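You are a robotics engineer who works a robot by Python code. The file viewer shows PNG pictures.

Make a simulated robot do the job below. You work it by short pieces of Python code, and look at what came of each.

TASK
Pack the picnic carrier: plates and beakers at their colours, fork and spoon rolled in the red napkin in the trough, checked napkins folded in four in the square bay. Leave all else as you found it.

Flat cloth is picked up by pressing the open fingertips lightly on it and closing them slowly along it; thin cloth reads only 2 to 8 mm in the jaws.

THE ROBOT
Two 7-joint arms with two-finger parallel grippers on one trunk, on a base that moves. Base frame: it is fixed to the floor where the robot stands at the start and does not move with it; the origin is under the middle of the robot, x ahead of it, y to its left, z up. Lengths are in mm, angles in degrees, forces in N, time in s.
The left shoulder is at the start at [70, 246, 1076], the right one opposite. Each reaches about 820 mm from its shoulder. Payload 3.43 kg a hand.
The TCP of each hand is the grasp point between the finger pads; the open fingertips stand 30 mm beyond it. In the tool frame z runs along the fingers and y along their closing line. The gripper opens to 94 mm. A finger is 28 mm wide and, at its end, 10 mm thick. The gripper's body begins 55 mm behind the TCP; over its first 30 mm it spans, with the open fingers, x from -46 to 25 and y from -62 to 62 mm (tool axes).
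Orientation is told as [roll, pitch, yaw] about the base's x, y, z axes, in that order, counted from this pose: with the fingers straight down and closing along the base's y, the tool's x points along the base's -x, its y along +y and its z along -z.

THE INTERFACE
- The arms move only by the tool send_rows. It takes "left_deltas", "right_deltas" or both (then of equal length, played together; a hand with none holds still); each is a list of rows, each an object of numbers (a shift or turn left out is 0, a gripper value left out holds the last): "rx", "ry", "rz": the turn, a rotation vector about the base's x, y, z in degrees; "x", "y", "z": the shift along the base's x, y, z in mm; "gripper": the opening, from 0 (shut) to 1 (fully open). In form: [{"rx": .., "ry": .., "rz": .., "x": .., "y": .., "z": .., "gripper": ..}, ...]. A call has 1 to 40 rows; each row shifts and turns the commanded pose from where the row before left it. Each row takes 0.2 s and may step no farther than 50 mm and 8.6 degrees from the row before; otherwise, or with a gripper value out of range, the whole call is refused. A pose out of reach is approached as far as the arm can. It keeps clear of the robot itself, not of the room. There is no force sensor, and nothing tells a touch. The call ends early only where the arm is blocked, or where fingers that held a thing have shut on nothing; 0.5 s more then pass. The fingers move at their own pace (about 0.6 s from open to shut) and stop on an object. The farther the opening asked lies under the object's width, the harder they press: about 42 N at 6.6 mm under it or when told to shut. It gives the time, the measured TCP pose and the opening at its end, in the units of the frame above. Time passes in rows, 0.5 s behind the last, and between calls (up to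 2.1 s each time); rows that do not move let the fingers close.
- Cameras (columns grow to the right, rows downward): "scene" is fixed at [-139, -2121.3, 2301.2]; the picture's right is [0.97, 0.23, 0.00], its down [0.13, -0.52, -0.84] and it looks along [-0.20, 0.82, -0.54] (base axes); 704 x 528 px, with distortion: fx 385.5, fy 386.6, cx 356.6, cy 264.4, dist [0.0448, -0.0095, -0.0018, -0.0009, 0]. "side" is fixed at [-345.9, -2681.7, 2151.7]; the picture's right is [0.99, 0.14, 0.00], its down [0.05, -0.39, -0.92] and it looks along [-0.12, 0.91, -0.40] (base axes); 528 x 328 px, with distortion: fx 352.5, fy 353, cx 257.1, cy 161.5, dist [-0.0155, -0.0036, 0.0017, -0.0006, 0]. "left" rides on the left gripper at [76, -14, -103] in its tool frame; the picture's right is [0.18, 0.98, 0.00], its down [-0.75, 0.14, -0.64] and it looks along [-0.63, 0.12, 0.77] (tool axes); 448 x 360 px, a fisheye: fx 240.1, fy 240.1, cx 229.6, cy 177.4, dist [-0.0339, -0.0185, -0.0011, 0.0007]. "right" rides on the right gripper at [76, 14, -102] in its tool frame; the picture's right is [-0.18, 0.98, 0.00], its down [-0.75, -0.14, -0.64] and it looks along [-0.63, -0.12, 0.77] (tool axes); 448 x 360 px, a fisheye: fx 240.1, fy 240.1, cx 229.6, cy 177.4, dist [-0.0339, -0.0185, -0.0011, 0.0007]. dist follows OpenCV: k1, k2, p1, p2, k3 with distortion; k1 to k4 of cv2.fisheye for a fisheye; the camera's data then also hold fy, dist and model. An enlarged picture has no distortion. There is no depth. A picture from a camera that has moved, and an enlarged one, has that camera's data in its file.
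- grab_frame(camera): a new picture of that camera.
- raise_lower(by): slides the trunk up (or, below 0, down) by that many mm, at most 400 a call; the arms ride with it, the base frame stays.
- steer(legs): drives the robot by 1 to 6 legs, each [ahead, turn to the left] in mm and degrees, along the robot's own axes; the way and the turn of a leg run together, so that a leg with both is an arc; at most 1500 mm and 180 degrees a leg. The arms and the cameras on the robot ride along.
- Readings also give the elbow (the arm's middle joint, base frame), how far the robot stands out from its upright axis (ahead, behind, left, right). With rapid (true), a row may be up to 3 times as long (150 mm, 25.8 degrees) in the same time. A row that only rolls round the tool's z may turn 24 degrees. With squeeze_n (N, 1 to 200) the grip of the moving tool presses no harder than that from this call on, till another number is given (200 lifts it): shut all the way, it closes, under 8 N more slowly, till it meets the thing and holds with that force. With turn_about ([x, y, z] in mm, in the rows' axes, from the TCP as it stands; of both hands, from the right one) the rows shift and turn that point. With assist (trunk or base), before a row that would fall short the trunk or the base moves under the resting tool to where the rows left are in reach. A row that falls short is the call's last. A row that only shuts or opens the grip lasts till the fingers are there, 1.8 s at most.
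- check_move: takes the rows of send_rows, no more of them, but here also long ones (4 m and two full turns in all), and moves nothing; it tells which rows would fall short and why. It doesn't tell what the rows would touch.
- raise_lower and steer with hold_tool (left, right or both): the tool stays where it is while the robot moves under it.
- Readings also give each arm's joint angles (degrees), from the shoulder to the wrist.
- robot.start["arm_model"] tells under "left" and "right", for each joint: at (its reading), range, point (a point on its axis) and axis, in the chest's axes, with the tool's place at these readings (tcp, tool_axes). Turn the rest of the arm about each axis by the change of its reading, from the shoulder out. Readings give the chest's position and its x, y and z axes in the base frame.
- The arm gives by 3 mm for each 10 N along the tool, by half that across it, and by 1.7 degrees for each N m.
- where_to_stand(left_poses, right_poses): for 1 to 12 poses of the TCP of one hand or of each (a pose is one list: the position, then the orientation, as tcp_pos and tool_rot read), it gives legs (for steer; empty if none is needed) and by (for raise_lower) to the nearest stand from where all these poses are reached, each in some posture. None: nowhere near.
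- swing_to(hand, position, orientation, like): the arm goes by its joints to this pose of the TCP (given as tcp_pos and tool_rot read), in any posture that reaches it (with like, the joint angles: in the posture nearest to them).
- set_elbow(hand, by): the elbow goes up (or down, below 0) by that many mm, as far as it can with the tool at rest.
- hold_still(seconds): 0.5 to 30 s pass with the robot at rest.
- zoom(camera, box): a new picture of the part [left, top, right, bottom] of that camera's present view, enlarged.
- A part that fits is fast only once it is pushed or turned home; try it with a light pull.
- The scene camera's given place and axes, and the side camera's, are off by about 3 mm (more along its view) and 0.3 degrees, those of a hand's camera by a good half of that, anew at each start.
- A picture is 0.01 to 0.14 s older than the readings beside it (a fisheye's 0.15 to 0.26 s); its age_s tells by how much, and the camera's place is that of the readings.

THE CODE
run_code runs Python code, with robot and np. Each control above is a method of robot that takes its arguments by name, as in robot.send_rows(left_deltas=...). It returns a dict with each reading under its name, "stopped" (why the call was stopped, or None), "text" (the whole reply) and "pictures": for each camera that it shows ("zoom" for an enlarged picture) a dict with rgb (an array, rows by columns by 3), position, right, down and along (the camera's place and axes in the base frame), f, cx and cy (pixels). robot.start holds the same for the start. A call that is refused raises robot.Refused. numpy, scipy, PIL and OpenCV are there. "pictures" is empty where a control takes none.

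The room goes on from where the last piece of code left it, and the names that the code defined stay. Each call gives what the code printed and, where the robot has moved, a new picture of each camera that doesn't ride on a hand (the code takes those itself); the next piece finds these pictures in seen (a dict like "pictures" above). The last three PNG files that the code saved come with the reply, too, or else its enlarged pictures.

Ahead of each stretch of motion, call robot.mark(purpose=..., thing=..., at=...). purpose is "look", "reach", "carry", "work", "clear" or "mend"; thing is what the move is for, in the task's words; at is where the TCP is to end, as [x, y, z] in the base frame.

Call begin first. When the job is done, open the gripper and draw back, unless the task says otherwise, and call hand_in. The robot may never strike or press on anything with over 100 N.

Request:
begin()

```text
The code runs in /workdir/runs/start0.
t: 0.0
left_tcp_pos: [486.2, 328.8, 1070.2]
left_tool_rot: [0.0, 0.0, 0.0]
left_gripper_width: 94.1
left_joint angles: [152.2, 52.3, 39.4, 96.1, -20.4, -111.7, 64.5]
left_elbow: [180.0, 464.0, 1235.0]
right_tcp_pos: [351.4, -72.7, 1092.9]
right_tool_rot: [-0.1, 0.0, 0.0]
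right_gripper_width: 94.1
right_joint angles: [150.1, 32.0, 66.0, 114.4, -8.9, -101.3, 99.7]
right_elbow: [210.0, -377.1, 1295.0]
trunk travel left (down, up): [-656.0, 184.0]
robot x, y, heading: [2.6, -3.0, -0.1]
stands out: [540.0, 270.0, 540.0, 450.0]
chest position: [0.2, -0.1, 1076.0]
chest axes: [[1.0, 0.0, -0.0002], [0.0, 1.0, 0.0], [0.0002, 0.0, 1.0]]
at 0 s; pictures: scene, side
```

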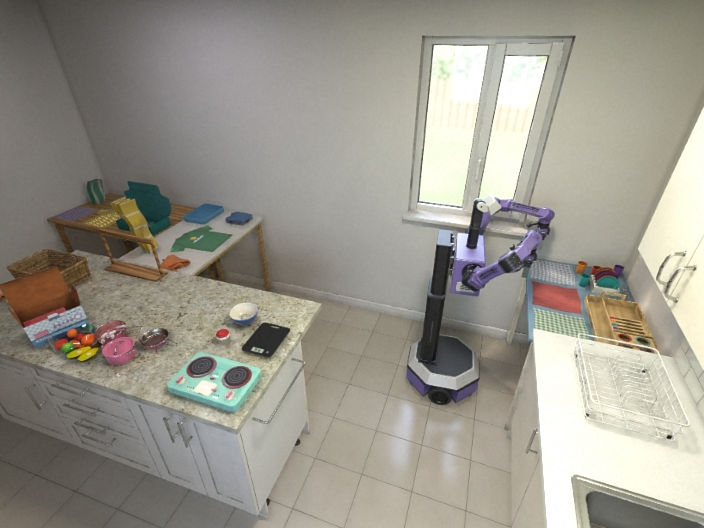

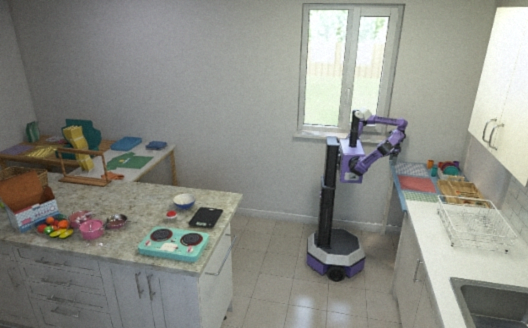

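```python
from PIL import Image
import cv2, os
print(os.getcwd())
print({k:v for k,v in robot.start.items() if k not in('pictures','text')})
def sv(p,name,scale=1):
    im=Image.fromarray(p['rgb'])
    if scale!=1: im=im.resize((int(im.width*scale),int(im.height*scale)),Image.BICUBIC)
    im.save(name)
z=robot.zoom(camera='scene',box=[515,245,675,365])['pictures']['zoom']; sv(z,'z1.png')
print({k:v for k,v in z.items() if k!='rgb'}, z['rgb'].shape)
L=robot.grab_frame(camera='left')['pictures']['left']; sv(L,'l.png',2)
R=robot.grab_frame(camera='right')['pictures']['right']; sv(R,'r.png',2)
print({k:v for k,v in L.items() if k!='rgb'})
print({k:v for k,v in R.items() if k!='rgb'})
```

```text
/workdir/runs/start0
{'stopped': None, 't': 0.0, 'left_tcp_pos': [486.2, 328.8, 1070.2], 'left_tool_rot': [0.0, 0.0, 0.0], 'left_gripper_width': 94.1, 'left_joint angles': [152.2, 52.3, 39.4, 96.1, -20.4, -111.7, 64.5], 'left_elbow': [180.0, 464.0, 1235.0], 'right_tcp_pos': [351.4, -72.7, 1092.9], 'right_tool_rot': [-0.1, 0.0, 0.0], 'right_gripper_width': 94.1, 'right_joint angles': [150.1, 32.0, 66.0, 114.4, -8.9, -101.3, 99.7], 'right_elbow': [210.0, -377.1, 1295.0], 'trunk travel left (down, up)': [-656.0, 184.0], 'robot x, y, heading': [2.6, -3.0, -0.1], 'stands out': [540.0, 270.0, 540.0, 450.0], 'chest position': [0.2, -0.1, 1076.0], 'chest axes': [[1.0, 0.0, -0.0002], [0.0, 1.0, 0.0], [0.0002, 0.0, 1.0]], 'arm_model': {'left': {'at': [152.21, 52.3, 39.44, 96.09, -20.42, -111.71, 64.46], 'range': [[-66.0, 170.0], [-23.0, 147.0], [-147.0, 147.0], [2.0, 144.0], [-164.0, 164.0], [-164.0, 164.0], [-172.0, 172.0]], 'point': [[69.8, 177.0, 0.1], [69.8, 246.2, 0.1], [94.6, 315.0, 47.1], [179.5, 463.8, 159.3], [285.3, 435.6, 178.4], [485.9, 328.6, 184.5], [485.9, 328.6, 129.5]], 'axis':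 [[0.0, -1.0, 0.0], [-0.8848, 0.0, 0.466], [-0.285, -0.7912, -0.5411], [0.2773, 0.4724, -0.8367], [-0.8821, 0.4702, -0.0269], [-0.7813, -0.3734, 0.5002], [0.0002, -0.0003, 1.0]], 'slides': [False, False, False, False, False, False, False], 'tcp': [485.9, 328.7, -5.5], 'tool_axes': [[-1.0, 0.0001, 0.0002], [0.0001, 1.0, 0.0003], [-0.0002, 0.0003, -1.0]]}, 'right': {'at': [150.14, 32.04, 66.04, 114.37, -8.89, -101.26, 99.71], 'range': [[-66.0, 170.0], [-23.0, 147.0], [-147.0, 147.0], [2.0, 144.0], [-164.0, 164.0], [-164.0, 164.0], [-172.0, 172.0]], 'point': [[69.8, -177.1, 0.1], [69.8, -246.3, 0.1], [106.5, -292.4, 63.9], [209.6, -377.0, 219.4], [267.5, -282.9, 230.8], [350.8, -72.6, 207.0], [350.9, -72.6, 152.0]], 'axis': [[0.0, -1.0, 0.0], [0.8673, 0.0, -0.4977], [0.4219, -0.5305, 0.7352], [-0.6854, 0.3442, 0.6417], [0.3665, 0.9245, -0.1044], [0.8539, 0.1461, -0.4996], [0.0009, -0.001, -1.0]], 'slides': [False, False, False, False, False, False, False], 'tcp': [351.0, -72.8, 17.0], 'tool_axes': [[-1.0, -0.0005, -0.0009], [-0.0005, 1.0, -0.001], [0.0009, -0.001, -1.0]]}}}
{'position': array([ -139. , -2121.3,  2301.2]), 'right': array([0.9722, 0.2341, 0.    ]), 'down': array([ 0.1261, -0.5238, -0.8424]), 'along': array([-0.1972,  0.819 , -0.5388]), 'f': 1703.3, 'cx': -683.0, 'cy': 84.4, 'age_s': 0.063} (525, 704, 3)
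{'position': array([ 411. ,  315.8, 1172.3]), 'right': array([-1.833e-01,  9.830e-01,  2.000e-04]), 'down': array([0.7536, 0.1403, 0.6422]), 'along': array([ 0.6313,  0.1179, -0.7665]), 'f': 240.1, 'cx': 229.6, 'cy': 177.4, 'fy': 240.1, 'dist': array([-0.0339, -0.0185, -0.0011,  0.0007]), 'model': 'fisheye', 'age_s': 0.197}
{'position': array([ 275.7,  -57.8, 1195.3]), 'right': array([ 1.840e-01,  9.829e-01, -8.000e-04]), 'down': array([ 0.7527, -0.1404,  0.6433]), 'along': array([ 0.6322, -0.1189, -0.7657]), 'f': 240.1, 'cx': 229.6, 'cy': 177.4, 'fy': 240.1, 'dist': array([-0.0339, -0.0185, -0.0011,  0.0007]), 'model': 'fisheye', 'age_s': 0.199}
at 0 s; pictures: z1.png, l.png, r.png
```

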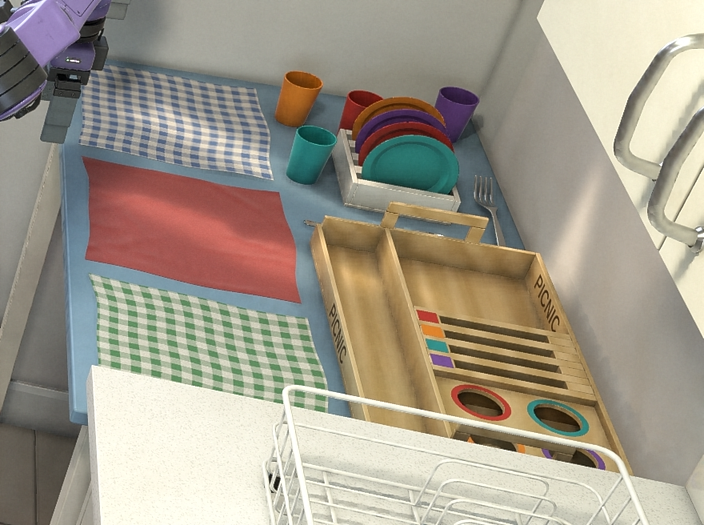

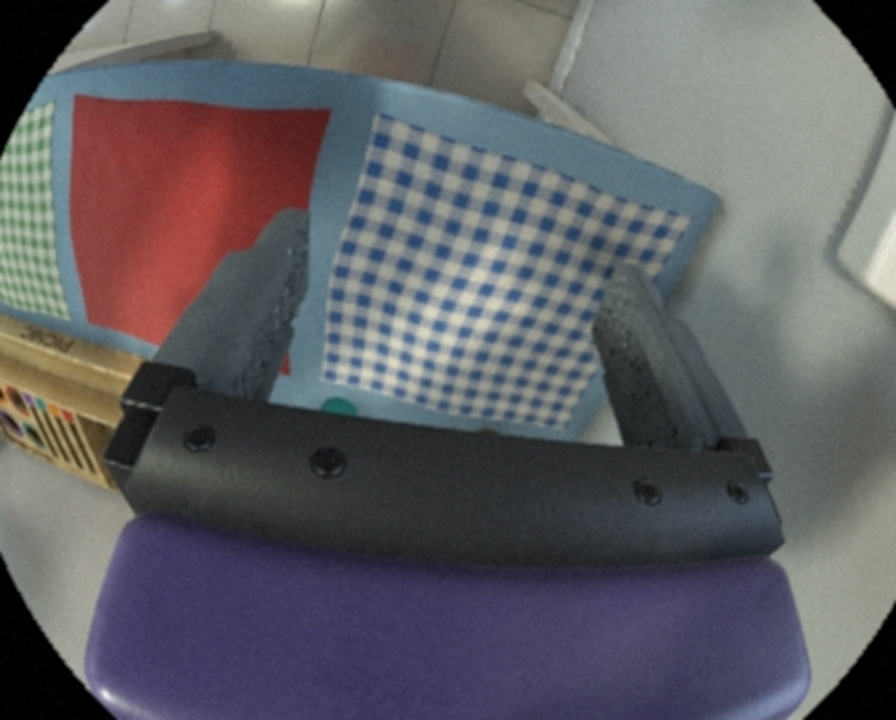

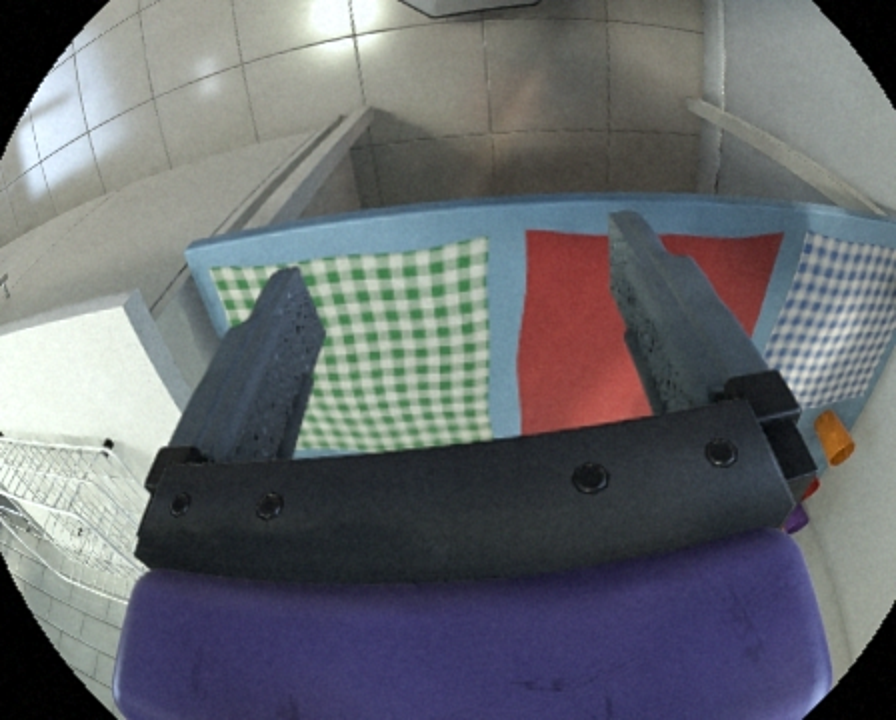

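```python
Z={}
def zz(cam,box,name):
    p=robot.zoom(camera=cam,box=box)['pictures']['zoom']; Z[name]=p; sv(p,name+'.png',1.5); return p
zz('scene',[570,253,640,306],'s1')
zz('scene',[580,288,664,351],'s2')
zz('side',[385,150,495,218],'s3')
for k in Z: print(k,{a:b for a,b in Z[k].items() if a!='rgb'},Z[k]['rgb'].shape)
```

```text
s1 {'position': array([ -139. , -2121.3,  2301.2]), 'right': array([0.9722, 0.2341, 0.    ]), 'down': array([ 0.1261, -0.5238, -0.8424]), 'along': array([-0.1972,  0.819 , -0.5388]), 'f': 3869.2, 'cx': -2103.3, 'cy': 110.6, 'age_s': 0.063} (525, 704, 3)
s2 {'position': array([ -139. , -2121.3,  2301.2]), 'right': array([0.9722, 0.2341, 0.    ]), 'down': array([ 0.1261, -0.5238, -0.8424]), 'along': array([-0.1972,  0.819 , -0.5388]), 'f': 3260.6, 'cx': -1853.3, 'cy': -198.1, 'age_s': 0.063} (525, 704, 3)
s3 {'position': array([ -345.9, -2681.7,  2151.7]), 'right': array([0.9908, 0.1351, 0.    ]), 'down': array([ 0.0536, -0.3931, -0.9179]), 'along': array([-0.124 ,  0.9095, -0.3967]), 'f': 1663.2, 'cx': -605.2, 'cy': 58.6, 'age_s': 0.064} (328, 528, 3)
at 0 s; pictures: s1.png, s2.png, s3.png
```

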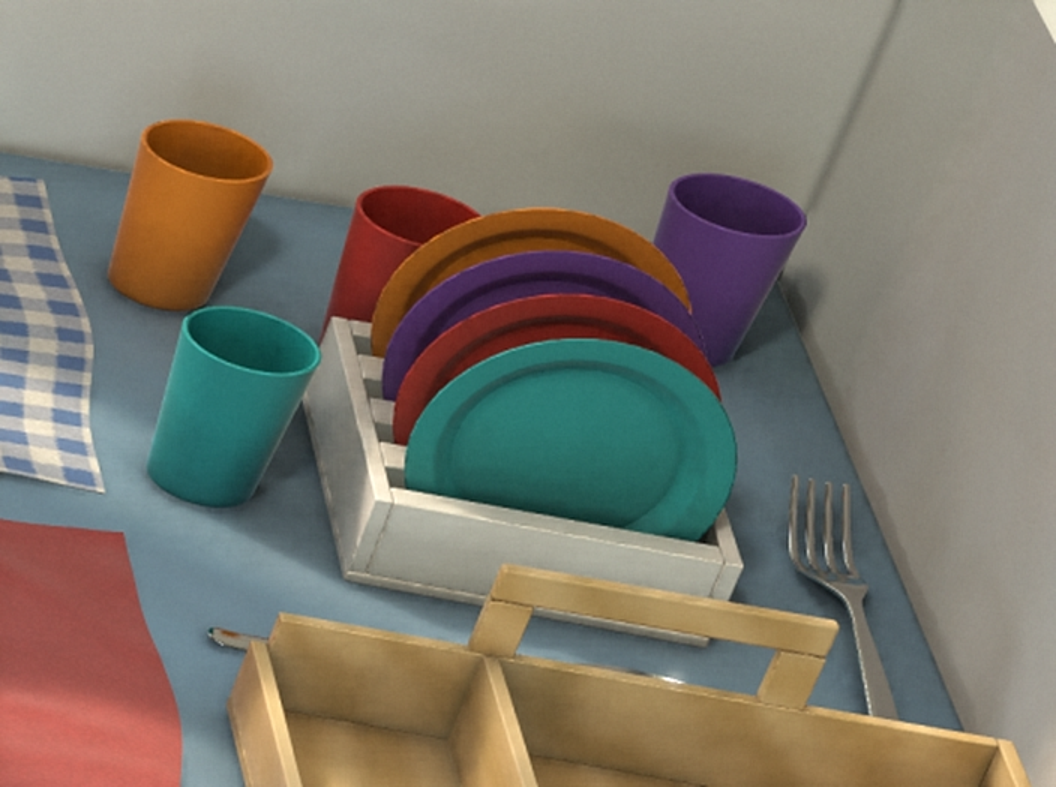

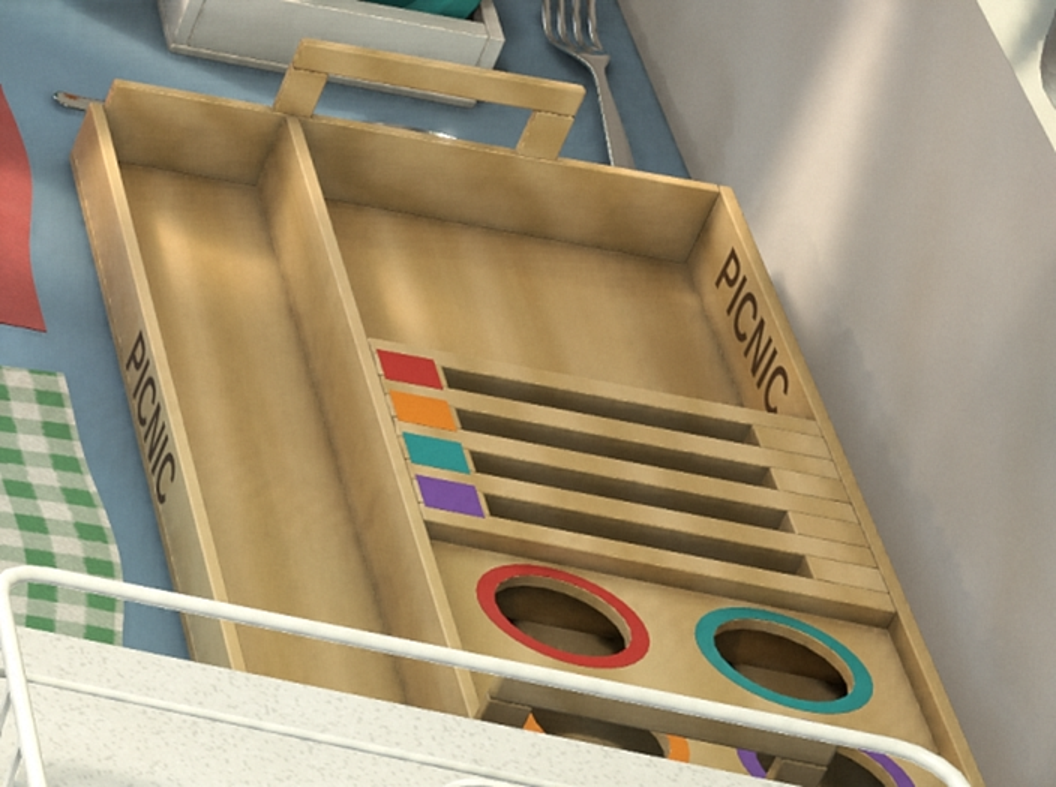

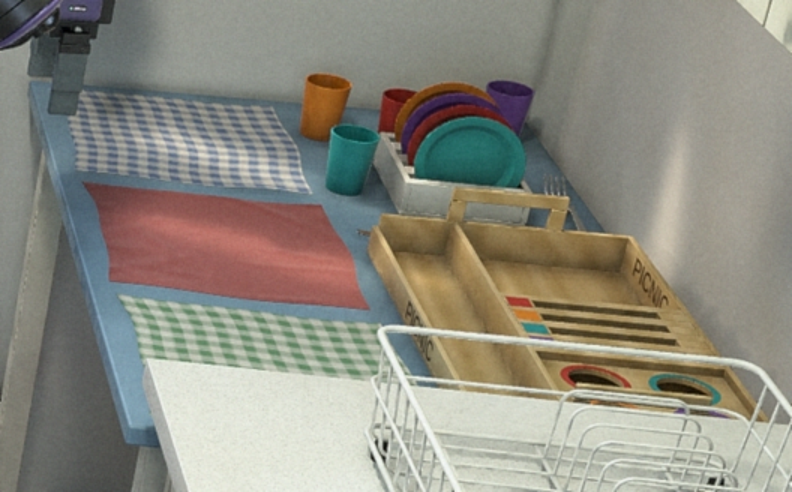

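```python
def ray(p,u,v):
    f=p['f']; fy=p.get('fy',f); cx=p['cx']; cy=p['cy']
    if 'dist' in p and p.get('dist') is not None:
        K=np.array([[f,0,cx],[0,fy,cy],[0,0,1.]])
        pt=np.array([[[u,v]]],float)
        if p.get('model')=='fisheye':
            # solve directly (wide angles)
            x=(u-cx)/f;y=(v-cy)/fy; rd=np.hypot(x,y); k=p['dist']; th=rd
            for _ in range(30):
                g=th*(1+k[0]*th**2+k[1]*th**4+k[2]*th**6+k[3]*th**8)-rd
                dg=1+3*k[0]*th**2+5*k[1]*th**4+7*k[2]*th**6+9*k[3]*th**8
                th-=g/dg
            s=np.sin(th)/max(rd,1e-9)
            d=x*s*np.array(p['right'])+y*s*np.array(p['down'])+np.cos(th)*np.array(p['along'])
            return np.array(p['position'],float),d/np.linalg.norm(d)
        x,y=cv2.undistortPoints(pt,K,np.array(p['dist'],float))[0,0]
    else: x=(u-cx)/f;y=(v-cy)/fy
    d=x*np.array(p['right'])+y*np.array(p['down'])+np.array(p['along'])
    return np.array(p['position'],float),d/np.linalg.norm(d)
def proj(p,P):
    P=np.atleast_2d(np.array(P,float))-np.array(p['position'])
    X=P@np.array(p['right']);Y=P@np.array(p['down']);Zc=P@np.array(p['along'])
    f=p['f']; fy=p.get('fy',f)
    if p.get('model')=='fisheye':
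        r=np.hypot(X,Y); th=np.arctan2(r,Zc);k=p['dist']
        rd=th*(1+k[0]*th**2+k[1]*th**4+k[2]*th**6+k[3]*th**8)
        x=X/np.maximum(r,1e-9)*rd;y=Y/np.maximum(r,1e-9)*rd
    else:
        x=X/Zc;y=Y/Zc
        if p.get('dist') is not None:
            k1,k2,p1,p2,k3=p['dist']; r2=x*x+y*y; a=1+k1*r2+k2*r2**2+k3*r2**3
            x,y=x*a+2*p1*x*y+p2*(r2+2*x*x), y*a+p1*(r2+2*y*y)+2*p2*x*y
    return np.stack([f*x+p['cx'],fy*y+p['cy']],1)
def onz(p,u,v,z,s=1):
    o,d=ray(p,(u+.5)/s-.5,(v+.5)/s-.5); return o+d*(z-o[2])/d[2]
def tri(*obs):
    A=np.zeros((3,3));b=np.zeros(3);rs=[]
    for ob in obs:
        p,u,v=ob[:3]; s=ob[3] if len(ob)>3 else 1
        o,d=ray(p,(u+.5)/s-.5,(v+.5)/s-.5); M=np.eye(3)-np.outer(d,d);A+=M;b+=M@o;rs.append((o,M))
    X=np.linalg.solve(A,b)
    return X.round(1),[round(float(np.linalg.norm(M@(X-o))),1) for o,M in rs]
np.set_printoptions(precision=1,suppress=True)
Z['z1']=z
L0,R0=L,R
print('red near-left',tri((z,83,157),(L,332,110,2),(R,783,233,2)), tri((L,332,110,2),(R,783,233,2)))
print('red near-right',tri((z,86,258),(L,75,95,2),(R,527,231,2)),tri((L,75,95,2),(R,527,231,2)))
print('green near-left',tri((z,90,275),(L,53,101,2),(R,488,237,2)),tri((L,53,101,2),(R,488,237,2)))
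print('blue near-right',tri((z,80,143),(L,376,114,2),(R,807,232,2)),tri((L,376,114,2),(R,807,232,2)))
print('blue far-right',tri((z,273,179),(L,322,379,2)))
print('red far-left',tri((z,280,193),(L,291,375,2)))
```

```text
red near-left (array([493.7, 234.5, 807.4]), [9.4, 5.3, 9.3]) (array([486.1, 234.8, 821.4]), [0.3, 0.3])
red near-right (array([463.9, -38.3, 811.8]), [6.0, 5.1, 5.5]) (array([458.7, -33.5, 820.9]), [0.3, 0.3])
green near-left (array([464.3, -74.8, 811.5]), [6.8, 6.5, 7.1]) (array([458. , -67.7, 823.9]), [0.8, 0.8])
blue near-right (array([493. , 269.2, 809.8]), [9.4, 4.9, 9.2]) (array([485.4, 268.6, 823.4]), [0.5, 0.5])
blue far-right (array([770.3, 232.9, 806. ]), [1.5, 1.5])
red far-left (array([772.4, 197.5, 805.4]), [1.2, 1.2])
at 0 s; pictures: none, as the robot has not moved
```

```python
zz('left',[0,20,200,180],'l1')
zz('right',[230,70,430,230],'r1')
zz('left',[0,130,110,260],'l2')
for k in ['l1','r1','l2']: print(k,{a:b for a,b in Z[k].items() if a!='rgb'},Z[k]['rgb'].shape)
```

```text
l1 {'position': array([ 411. ,  315.8, 1172.3]), 'right': array([-0.2,  1. ,  0. ]), 'down': array([0.8, 0.1, 0.6]), 'along': array([ 0.6,  0.1, -0.8]), 'f': 207.1, 'cx': 444.0, 'cy': 444.0, 'age_s': 0.197} (448, 448, 3)
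r1 {'position': array([ 275.7,  -57.8, 1195.3]), 'right': array([ 0.2,  1. , -0. ]), 'down': array([ 0.8, -0.1,  0.6]), 'along': array([ 0.6, -0.1, -0.8]), 'f': 327.0, 'cx': -0.7, 'cy': 291.9, 'age_s': 0.199} (448, 448, 3)
l2 {'position': array([ 411. ,  315.8, 1172.3]), 'right': array([-0.2,  1. ,  0. ]), 'down': array([0.8, 0.1, 0.6]), 'along': array([ 0.6,  0.1, -0.8]), 'f': 359.4, 'cx': 646.0, 'cy': 169.0, 'age_s': 0.197} (448, 448, 3)
at 0 s; pictures: l1.png, r1.png, l2.png
```

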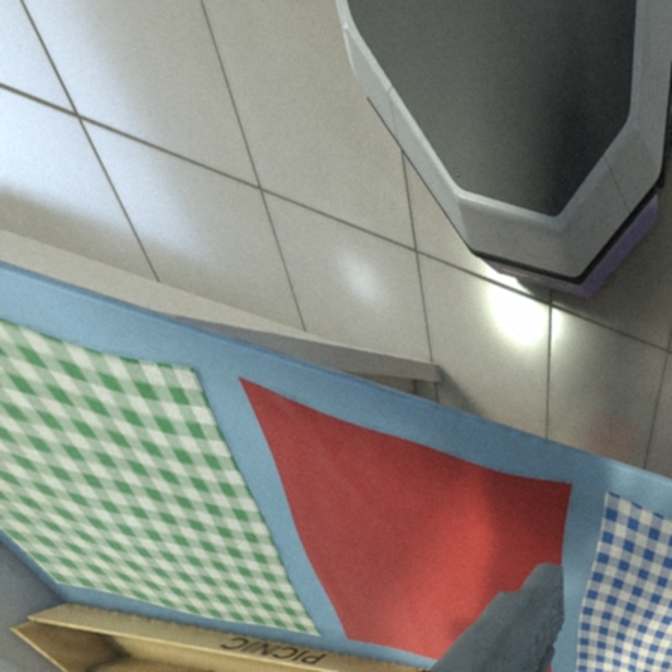

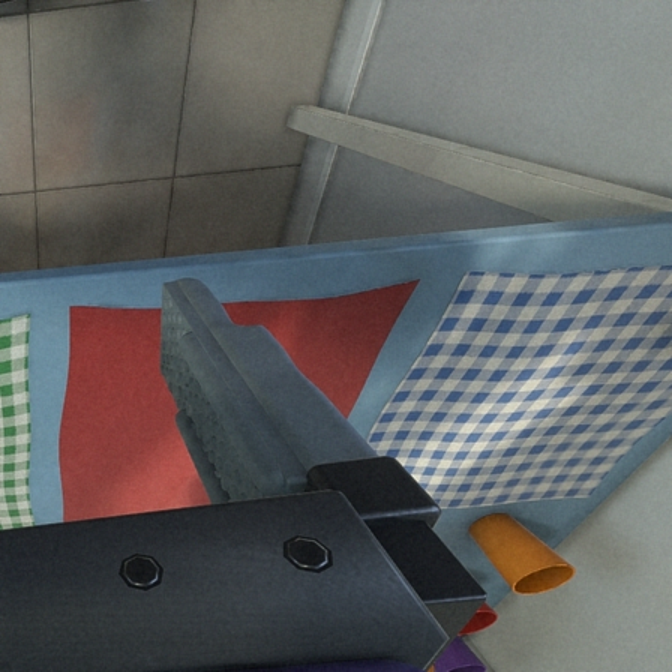

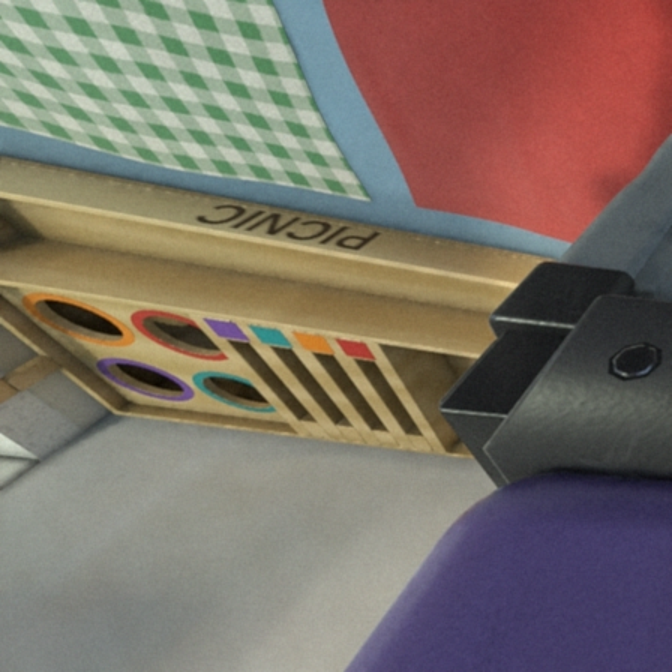

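```python
zz('scene',[522,255,594,309],'s4')
zz('scene',[525,290,597,344],'s5')
zz('side',[390,155,450,200],'s6')
```

```text
at 0 s; pictures: s4.png, s5.png, s6.png
```

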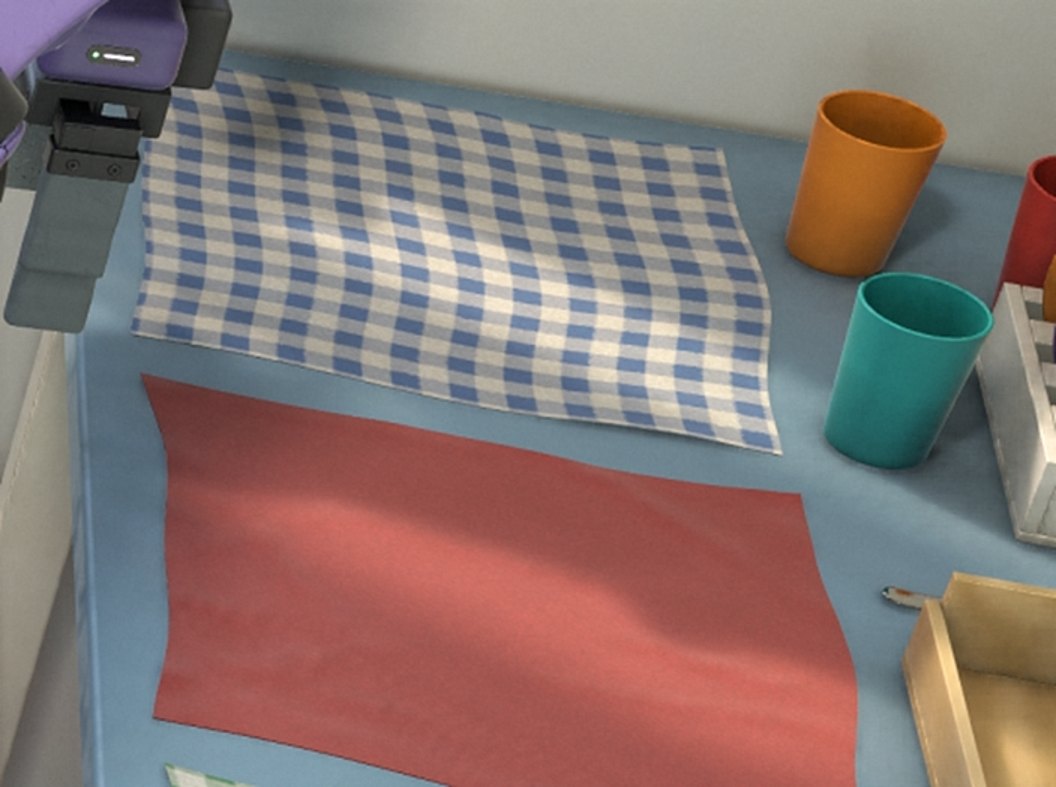

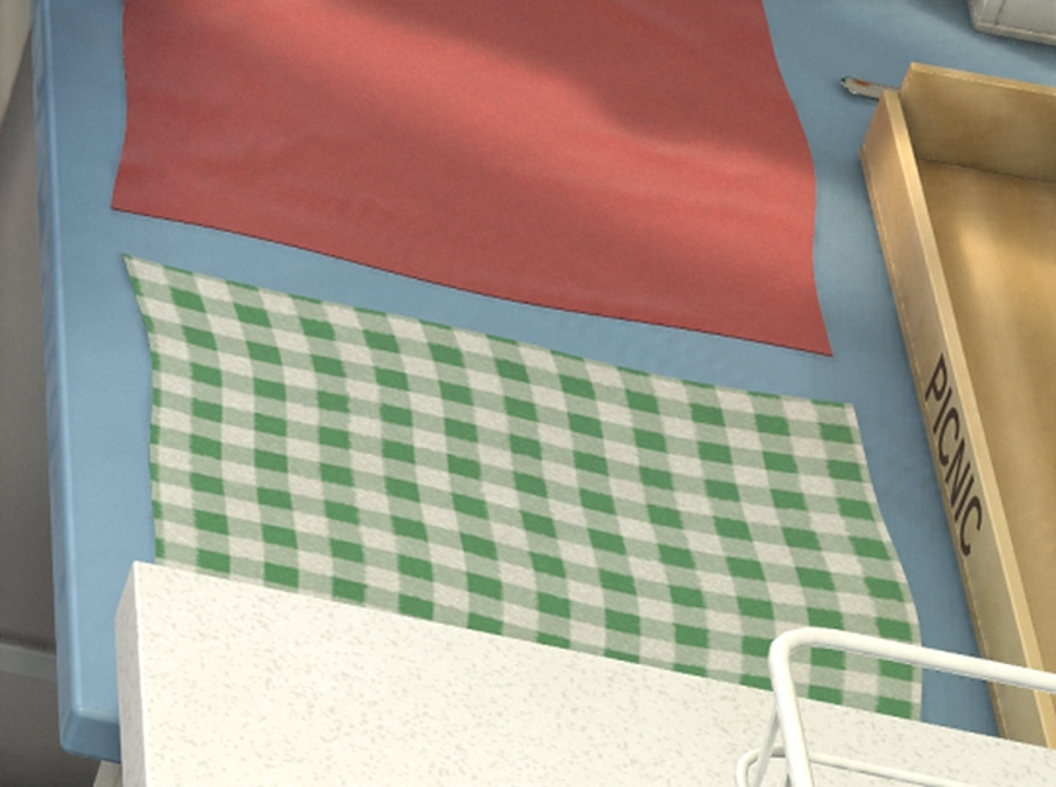

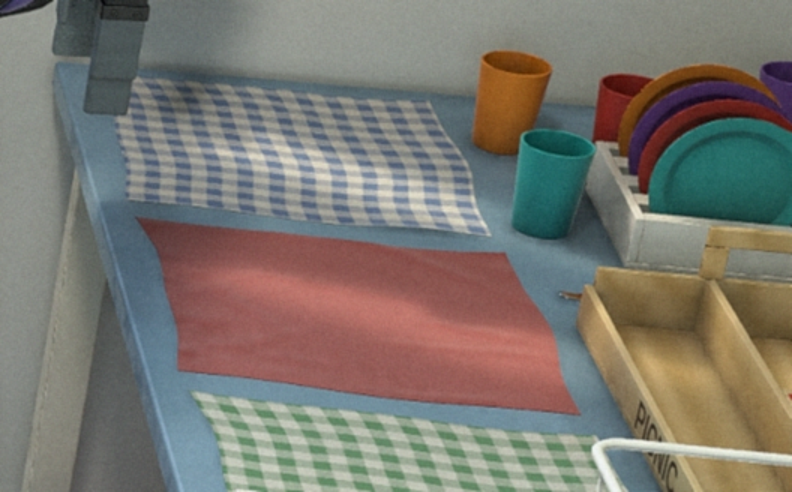

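```python
from scipy.optimize import least_squares
from scipy.spatial.transform import Rotation as Rot
Z['L0']=L0;Z['R0']=R0
camof={'s1':'scene','s2':'scene','s4':'scene','s5':'scene','z1':'scene','s3':'side','s6':'side','l1':'left','l2':'left','L0':'left','r1':'right','R0':'right'}
sc={k:1.5 for k in camof}; sc.update(z1=1,L0=2,R0=2)
pts={
'rNL':[('s4',141,374),('s6',136,218),('l1',571,484),('r1',420,279)],
'rNR':[('s4',153,718),('s5',111,208),('s6',179,370),('l1',240,377),('r1',70,306)],
'rFL':[('s4',801,493),('s6',505,253),('L0',291,375)],
'rFR':[('s5',832,355),('s6',580,414),('l1',347,638),('l2',416,207)],
'gNL':[('s5',122,254),('s6',191,392),('l1',196,368),('r1',30,314)],
'gFL':[('s5',853,404),('l1',321,635),('l2',371,200)],
'bNR':[('s4',132,333),('s6',127,200),('l1',607,492),('r1',469,271)],
'bFR':[('s4',781,454),('s6',490,235),('L0',322,379)],
'bFL':[('s4',722,149),('s6',430,101),('r1',588,498),('L0',570,427)],
}
free={'oTop':[('s4',882,120),('s6',515,65),('r1',544,579)],
'redlabel':[('s2',410,370),('l2',356,350)],'purlabel':[('s2',450,496),('l2',228,329)],
'redring':[('s2',563,616),('l2',180,335)],'tealring':[('s2',784,661),('l2',238,391)]}
def corr(p,r,t=np.zeros(3)):
    Rm=Rot.from_rotvec(np.radians(r)).as_matrix(); q=dict(p)
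    for k in('right','down','along'): q[k]=Rm@np.array(p[k])
    q['position']=np.array(p['position'])+t
    return q
cams=['scene','side','left','right']
def unpack(x):
    C={c:(x[6*i:6*i+3],x[6*i+3:6*i+6]) for i,c in enumerate(cams)}
    zt=x[24];P={};j=25
    for k in pts: P[k]=np.array([x[j],x[j+1],zt]);j+=2
    for k in free: P[k]=x[j:j+3];j+=3
    return C,zt,P
def res(x):
    C,zt,P=unpack(x);r=[]
    for k,obs in {**pts,**free}.items():
        for n,u,v in obs:
            q=corr(Z[n],*C[camof[n]]);s=sc[n]
            r+=list((proj(q,P[k])[0]-(np.array([u,v])+.5)/s+.5)/0.8)
    for c in cams:
        f=1 if c in('scene','side') else .55
        r+=list(C[c][0]/(0.25*f))+list(C[c][1]/(2.5*f))
    return np.array(r)
x0=[0]*24+[820]
for k,o in pts.items(): x0+=list(onz(Z[o[-1][0]],o[-1][1],o[-1][2],820,sc[o[-1][0]])[:2])
for k,o in free.items(): x0+=list(tri(*[(Z[n],u,v,sc[n]) for n,u,v in o])[0])
s=least_squares(res,np.array(x0,float)); C,zt,P=unpack(s.x)
np.set_printoptions(precision=2)
print(C,zt); 
for k in P: print(k,P[k])
print(np.sqrt(np.mean(s.fun**2)), np.abs(s.fun).max())
cov=np.linalg.inv(s.jac.T@s.jac); print('sd zt',cov[24,24]**.5)
```

```text
{'scene': (array([0.39, 0.18, 0.21]), array([1.4 , 1.22, 0.56])), 'side': (array([ 0.06,  0.27, -0.06]), array([-0.94, -0.96,  0.45])), 'left': (array([ 0.07,  0.13, -0.15]), array([-0.45, -0.64,  0.76])), 'right': (array([ 0.05, -0.02,  0.06]), array([ 0.31,  0.56, -1.07]))} 824.3358631105448
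rNL [483.57 235.25 824.34]
rNR [455.41 -32.71 824.34]
rFL [755.26 204.58 824.34]
rFR [726.15 -66.19 824.34]
gNL [456.04 -64.56 824.34]
gFL [726.83 -98.07 824.34]
bNR [483.97 270.02 824.34]
bFR [753.59 235.9  824.34]
bFL [783.24 506.17 824.34]
oTop [815.71 422.36 896.23]
redlabel [ 848.86 -127.53  875.3 ]
purlabel [ 840.44 -216.58  875.05]
redring [ 869.7  -277.58  866.27]
tealring [ 951.85 -284.32  864.99]
0.6354247156122105 2.2913265649530246
sd zt 1.3603484167280047
at 0 s; pictures: none, as the robot has not moved
```

```python
CAL={c:C[c] for c in ('scene','side')}
def fix(p,cam): return corr(p,*CAL[cam])
for k in list(Z):
    if camof.get(k) in CAL and not Z[k].get('fixed'):
        Z[k]=fix(Z[k],camof[k]); Z[k]['fixed']=True
def zz(cam,box,name,s=1.5):
    p=robot.zoom(camera=cam,box=box)['pictures']['zoom']
    if cam in CAL: p=fix(p,cam); p['fixed']=True
    Z[name]=p; sv(p,name+'.png',s); return p
TH=np.radians(-6.5)
eu=np.array([np.cos(TH),np.sin(TH),0]); ev=np.array([-np.sin(TH),np.cos(TH),0])
def W(u,v,z): return u*eu+v*ev+np.array([0,0,z])
def T(P): P=np.array(P,float); return np.array([P@eu,P@ev,P[2]])
def ortho(p,z,ur,vr,res=1.0,name=None,grid=50,marks=()):
    # picture: up = +u, left = +v
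    us=np.arange(ur[1],ur[0],-res); vs=np.arange(vr[1],vr[0],-res)
    U,V=np.meshgrid(us,vs,indexing='ij')
    Pw=U.reshape(-1,1)*eu+V.reshape(-1,1)*ev+np.array([0,0,z])
    uv=proj(p,Pw).astype(np.float32).reshape(len(us),len(vs),2)
    im=cv2.remap(np.ascontiguousarray(p['rgb']),uv[...,0],uv[...,1],cv2.INTER_CUBIC)
    raw=im.copy()
    if grid:
        ov=im.copy()
        for u in np.arange(np.ceil(ur[0]/grid)*grid,ur[1],grid):
            r=int(round((ur[1]-u)/res)); cv2.line(ov,(0,r),(im.shape[1],r),(255,255,0),1)
        for v in np.arange(np.ceil(vr[0]/grid)*grid,vr[1],grid):
            c=int(round((vr[1]-v)/res)); cv2.line(ov,(c,0),(c,im.shape[0]),(255,255,0),1)
        im=cv2.addWeighted(ov,.35,im,.65,0)
        for u in np.arange(np.ceil(ur[0]/grid)*grid,ur[1],grid):
            r=int(round((ur[1]-u)/res)); cv2.putText(im,str(int(u)),(2,r-2),0,.4,(255,255,0),1)
        for v in np.arange(np.ceil(vr[0]/grid)*grid,vr[1],grid):
            c=int(round((vr[1]-v)/res)); cv2.putText(im,str(int(v)),(c+2,12),0,.4,(255,255,0),1)
    for m in marks:
        cv2.drawMarker(im,(int(round((vr[1]-m[1])/res)),int(round((ur[1]-m[0])/res))),(0,255,0),cv2.MARKER_CROSS,10,1)
    if name: Image.fromarray(im).save(name+'.png')
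    return raw
Z['z1']=Z['z1']
_=ortho(Z['z1'],823,(380,1120),(-400,680),1.0,'o1')
for k in P: print(k,T(P[k]))
```

```text
rNL [453.83 288.48 824.34]
rNR [456.19  19.06 824.34]
rFL [727.25 288.76 824.34]
rFR [728.97  16.44 824.34]
gNL [460.42 -12.52 824.34]
gFL [733.26 -15.16 824.34]
bNR [450.29 323.07 824.34]
bFR [722.04 319.7  824.34]
bFL [720.91 591.58 824.34]
oTop [762.66 511.99 896.23]
redlabel [857.84 -30.62 875.3 ]
purlabel [ 859.55 -120.05  875.05]
redring [ 895.53 -177.34  866.27]
tealring [ 977.91 -174.74  864.99]
at 0 s; pictures: o1.png
```

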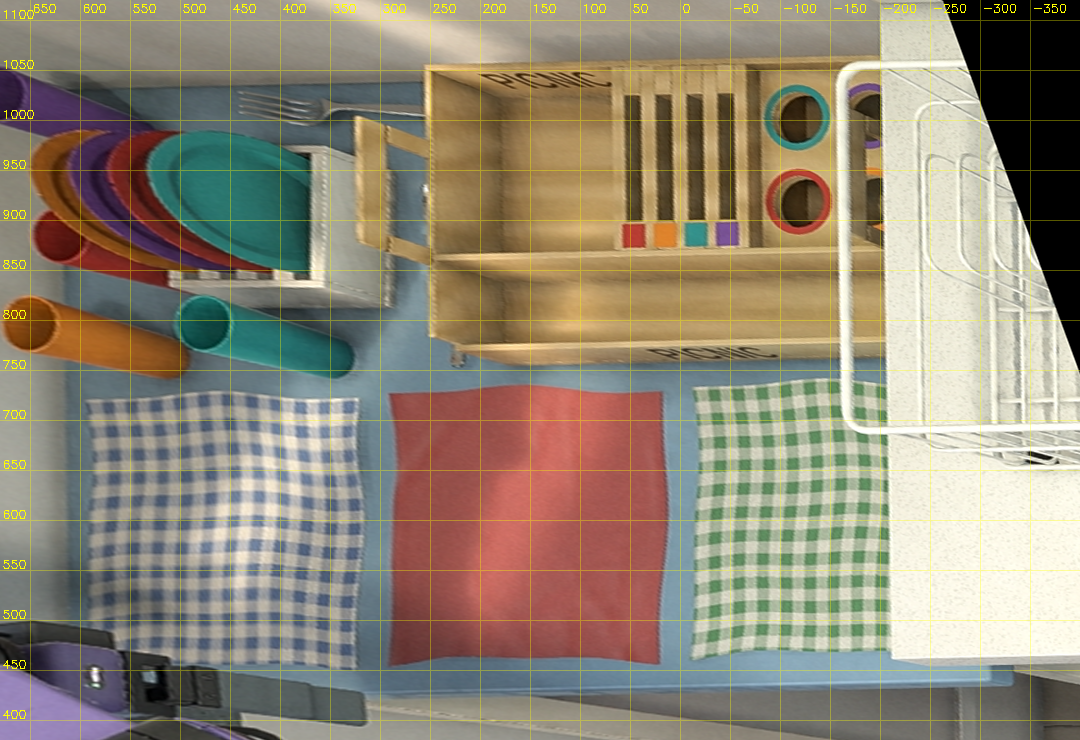

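```python
zz('scene',[390,180,690,420],'s7')
zz('side',[290,90,528,300],'s8',2)
zz('scene',[560,100,704,330],'s9')
print(robot.where_to_stand(left_poses=[list(W(1000,560,900))+[0,0,-6],list(W(900,400,1100))+[0,0,-6],list(W(900,-100,950))+[0,0,-6]]))
```

```text
{'stopped': None, 'text': 'legs: [[450.0, 0.0], [0.0, -15.0]]\nby: 0.0', 'legs': [[450.0, 0.0], [0.0, -15.0]], 'by': 0.0, 'pictures': {}}
at 0 s; pictures: scene, side, s7.png, s8.png, s9.png
```

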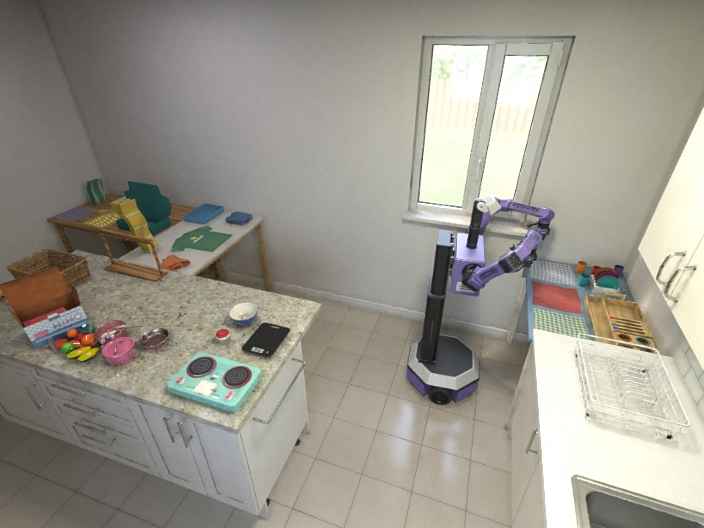

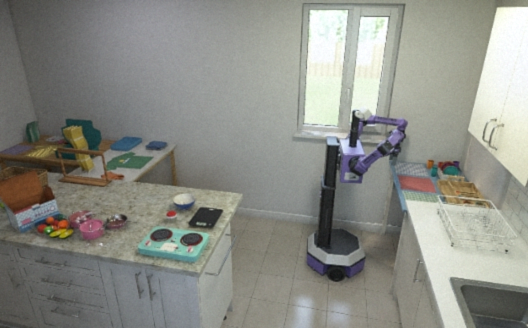

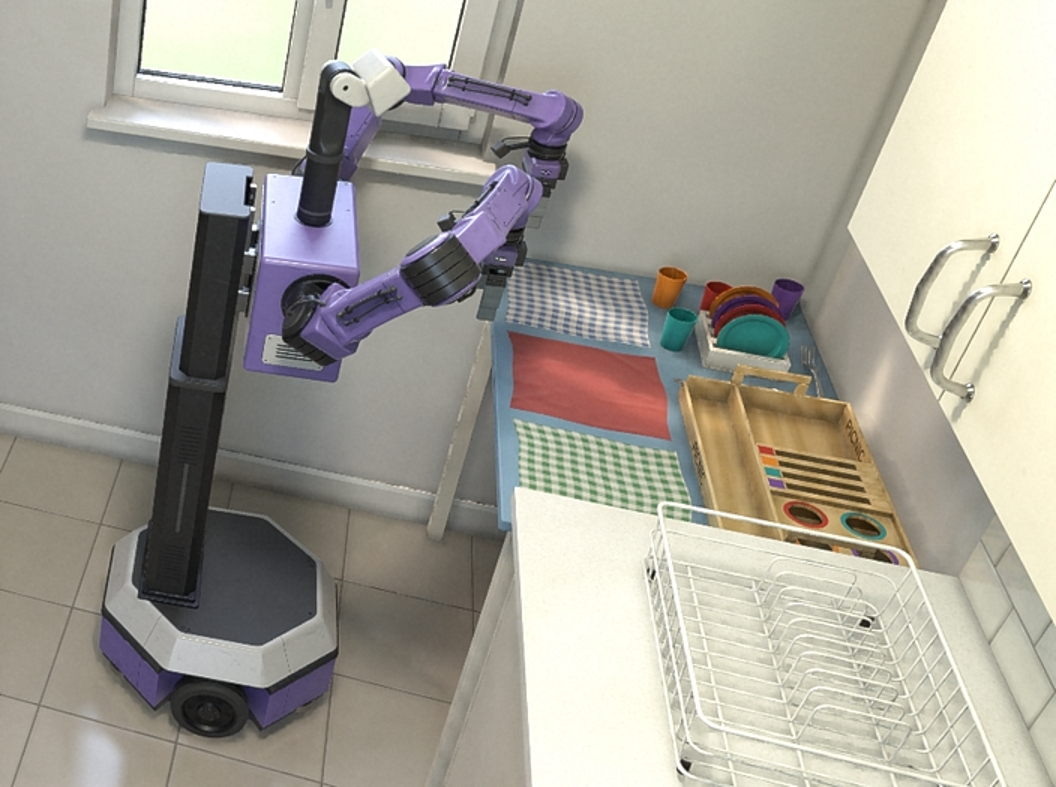

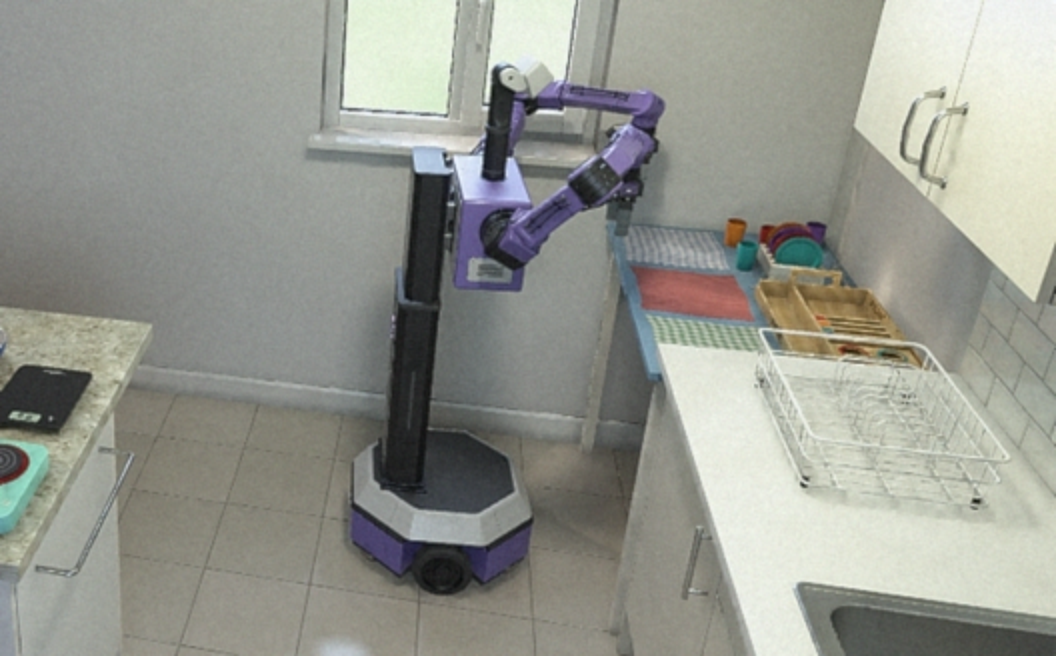

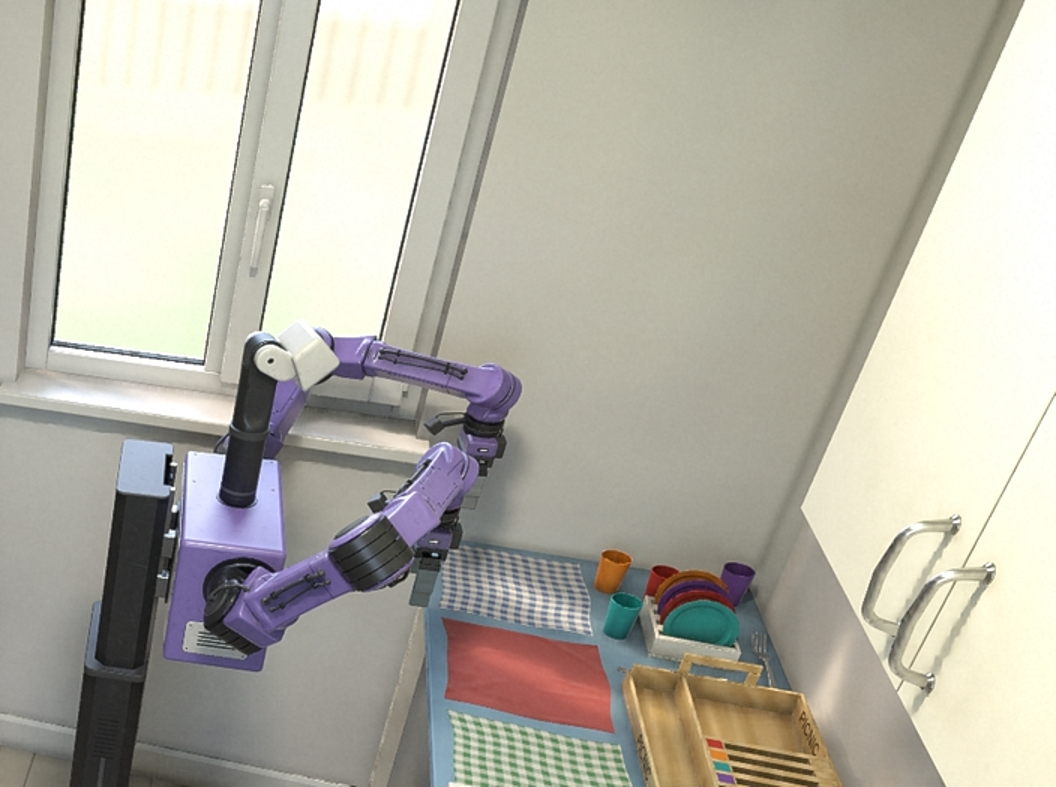

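```python
def tt(*o):
    X,r=tri(*[(Z[n],u,v,sc.get(n,1.5)) for n,u,v in o]); return T(X).round(0),r
sc['s8']=2
def oz(n,u,v,z): return T(onz(Z[n],u,v,z,sc.get(n,1.5))).round(1)
print('counter corner',tt(('s7',516,488),('s8',658,343),('R0',135,292)))
print('cupboard corner',tt(('s9',802,507),('s8',853,125)))
print('skirting',oz('s7',0,433,0),oz('s7',400,521,0),oz('s8',200,398,0),oz('s8',560,441,0))
print('sill left end',tt(('s7',88,115),('s8',308,138)))
print('leg L foot',oz('s7',435,540,0),oz('s8',587,449,0),oz('R0',692,105,0), 'leg R foot',oz('R0',370,112,0),oz('s8',617,632,0))
print('chest top NR',tri((Z['s7'],358,270,1.5),(Z['s8'],531,204,2)),'bottom',tri((Z['s7'],337,381,1.5),(Z['s8'],521,291,2)))
print('table corners',oz('s5',70,712,823),oz('L0',718,200,823),oz('R0',188,248,823),oz('s1',780,275,823),oz('s1',965,730,823))
print('wall corner',tt(('s7',945,0),('R0',0,0)) if 0 else '')
```

```text
counter corner (array([ 440., -319.,  905.]), [3.9, 3.3, 5.9])
cupboard corner (array([ 729., -331., 1459.]), [1.0, 1.0])
skirting [-706.4  591.4    0. ] [379.7 606.8   0. ] [-877.6  595.4    0. ] [381.8 625.4   0. ]
sill left end (array([-506.,  542., 1044.]), [3.5, 3.5])
leg L foot [467.5 564.7   0. ] [467.7 598.4   0. ] [467.8 571.9   0. ] leg R foot [ 481.7 -264.1    0. ] [ 484.6 -258.9    0. ]
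chest top NR (array([ 121.5, -154.9, 1153. ]), [0.8, 0.8]) bottom (array([ 124.3, -154.4,  917.4]), [1.3, 1.3])
table corners [ 438.4 -310.6  823. ] [423.4 605.6 823. ] [ 438.  -302.3  823. ] [1033.9  620.3  823. ] [1039.8  257.   823. ]
wall corner
at 0 s; pictures: none, as the robot has not moved
```

```python
TH=np.radians(-5.75); YAW=-5.75
eu=np.array([np.cos(TH),np.sin(TH),0]); ev=np.array([-np.sin(TH),np.cos(TH),0])
ZT=823.0
def vert(n,top,bot,zb=ZT):
    s=sc.get(n,1.5); B=onz(Z[n],*bot,zb,s); o,d=ray(Z[n],(top[0]+.5)/s-.5,(top[1]+.5)/s-.5)
    t=((B-o)[:2]@d[:2])/(d[:2]@d[:2]); X=o+t*d; return T(B).round(1),T(X).round(1)
print('orange',vert('s1',(206.5,151),(160,283)))
print('teal',vert('s1',(250.5,340),(201,478)))
for nm,pp in dict(o=(206.5,151),t=(250.5,340),r=(422,216),p=(737.5,205)).items(): print(nm,oz('s1',*pp,898))
print('dia',oz('s1',141,140,898),oz('s1',272,166,898),oz('s1',108,270,823),oz('s1',208,298,823))
print('rack',vert('s1',(380,499),(345,578)), oz('s1',705,645,823))
print('carrier', vert('s2',(92,106),(72,158)))
for nm,pp in dict(fl=(724,187),div=(294,118),nl=(116,81),nl2=(96,104)).items(): print(nm,[oz('s2',*pp,zq) for zq in (873,878,883)])
for k in P: print(k,T(P[k]))
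print('base',[oz('l1',*pp,zq) for pp,zq in [((470,250),200),((580,281),200),((660,190),200),((370,100),200)]])
zz('scene',[586,262,632,297],'s10');
zz('side',[430,155,470,185],'s11',2);
```

```text
orange (array([770.3, 504. , 823. ]), array([769.8, 504.2, 894.9]))
teal (array([768.3, 337.8, 823. ]), array([767.6, 338.1, 895.8]))
o [768.3 498.3 898. ]
t [766.5 334.3 898. ]
r [852.1 469.7 898. ]
p [986.8 526.7 898. ]
dia [741.3 498.9 898. ] [794.6 494.  898. ] [748.9 508.1 823. ] [789.6 497.5 823. ]
rack (array([817.1, 276.3, 823. ]), array([818.4, 275.9, 865.1])) [953.3 273.6 823. ]
carrier (array([758.6, 160.4, 823. ]), array([758.5, 160.5, 855. ]))
fl [array([1023.1,  160.7,  873. ]), array([1019.8,  152.7,  878. ]), array([1016.5,  144.7,  883. ])]
div [array([840.5, 153.7, 873. ]), array([837.8, 145.7, 878. ]), array([835.2, 137.7, 883. ])]
nl [array([763.7, 158.3, 873. ]), array([761.3, 150.3, 878. ]), array([758.9, 142.3, 883. ])]
nl2 [array([752. , 134.4, 873. ]), array([749.7, 126.5, 878. ]), array([747.3, 118.6, 883. ])]
rNL [457.57 282.51 824.34]
rNR [456.4   13.09 824.34]
rFL [730.97 279.22 824.34]
rFR [729.12   6.9  824.34]
gNL [460.22 -18.55 824.34]
gFL [733.   -24.75 824.34]
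bNR [454.48 317.15 824.34]
bFR [726.17 310.22 824.34]
bFL [728.59 582.09 824.34]
oTop [769.29 501.96 896.23]
redlabel [857.37 -41.84 875.3 ]
purlabel [ 857.91 -131.29  875.05]
redring [ 893.13 -189.05  866.27]
tealring [ 975.54 -187.52  864.99]
base [array([262.5, -71.2, 200. ]), array([241.6, 136. , 200. ]), array([ 96.3, 261.8, 200. ]), array([ 147.9, -210.1,  200. ])]
at 0 s; pictures: s10.png, s11.png
```

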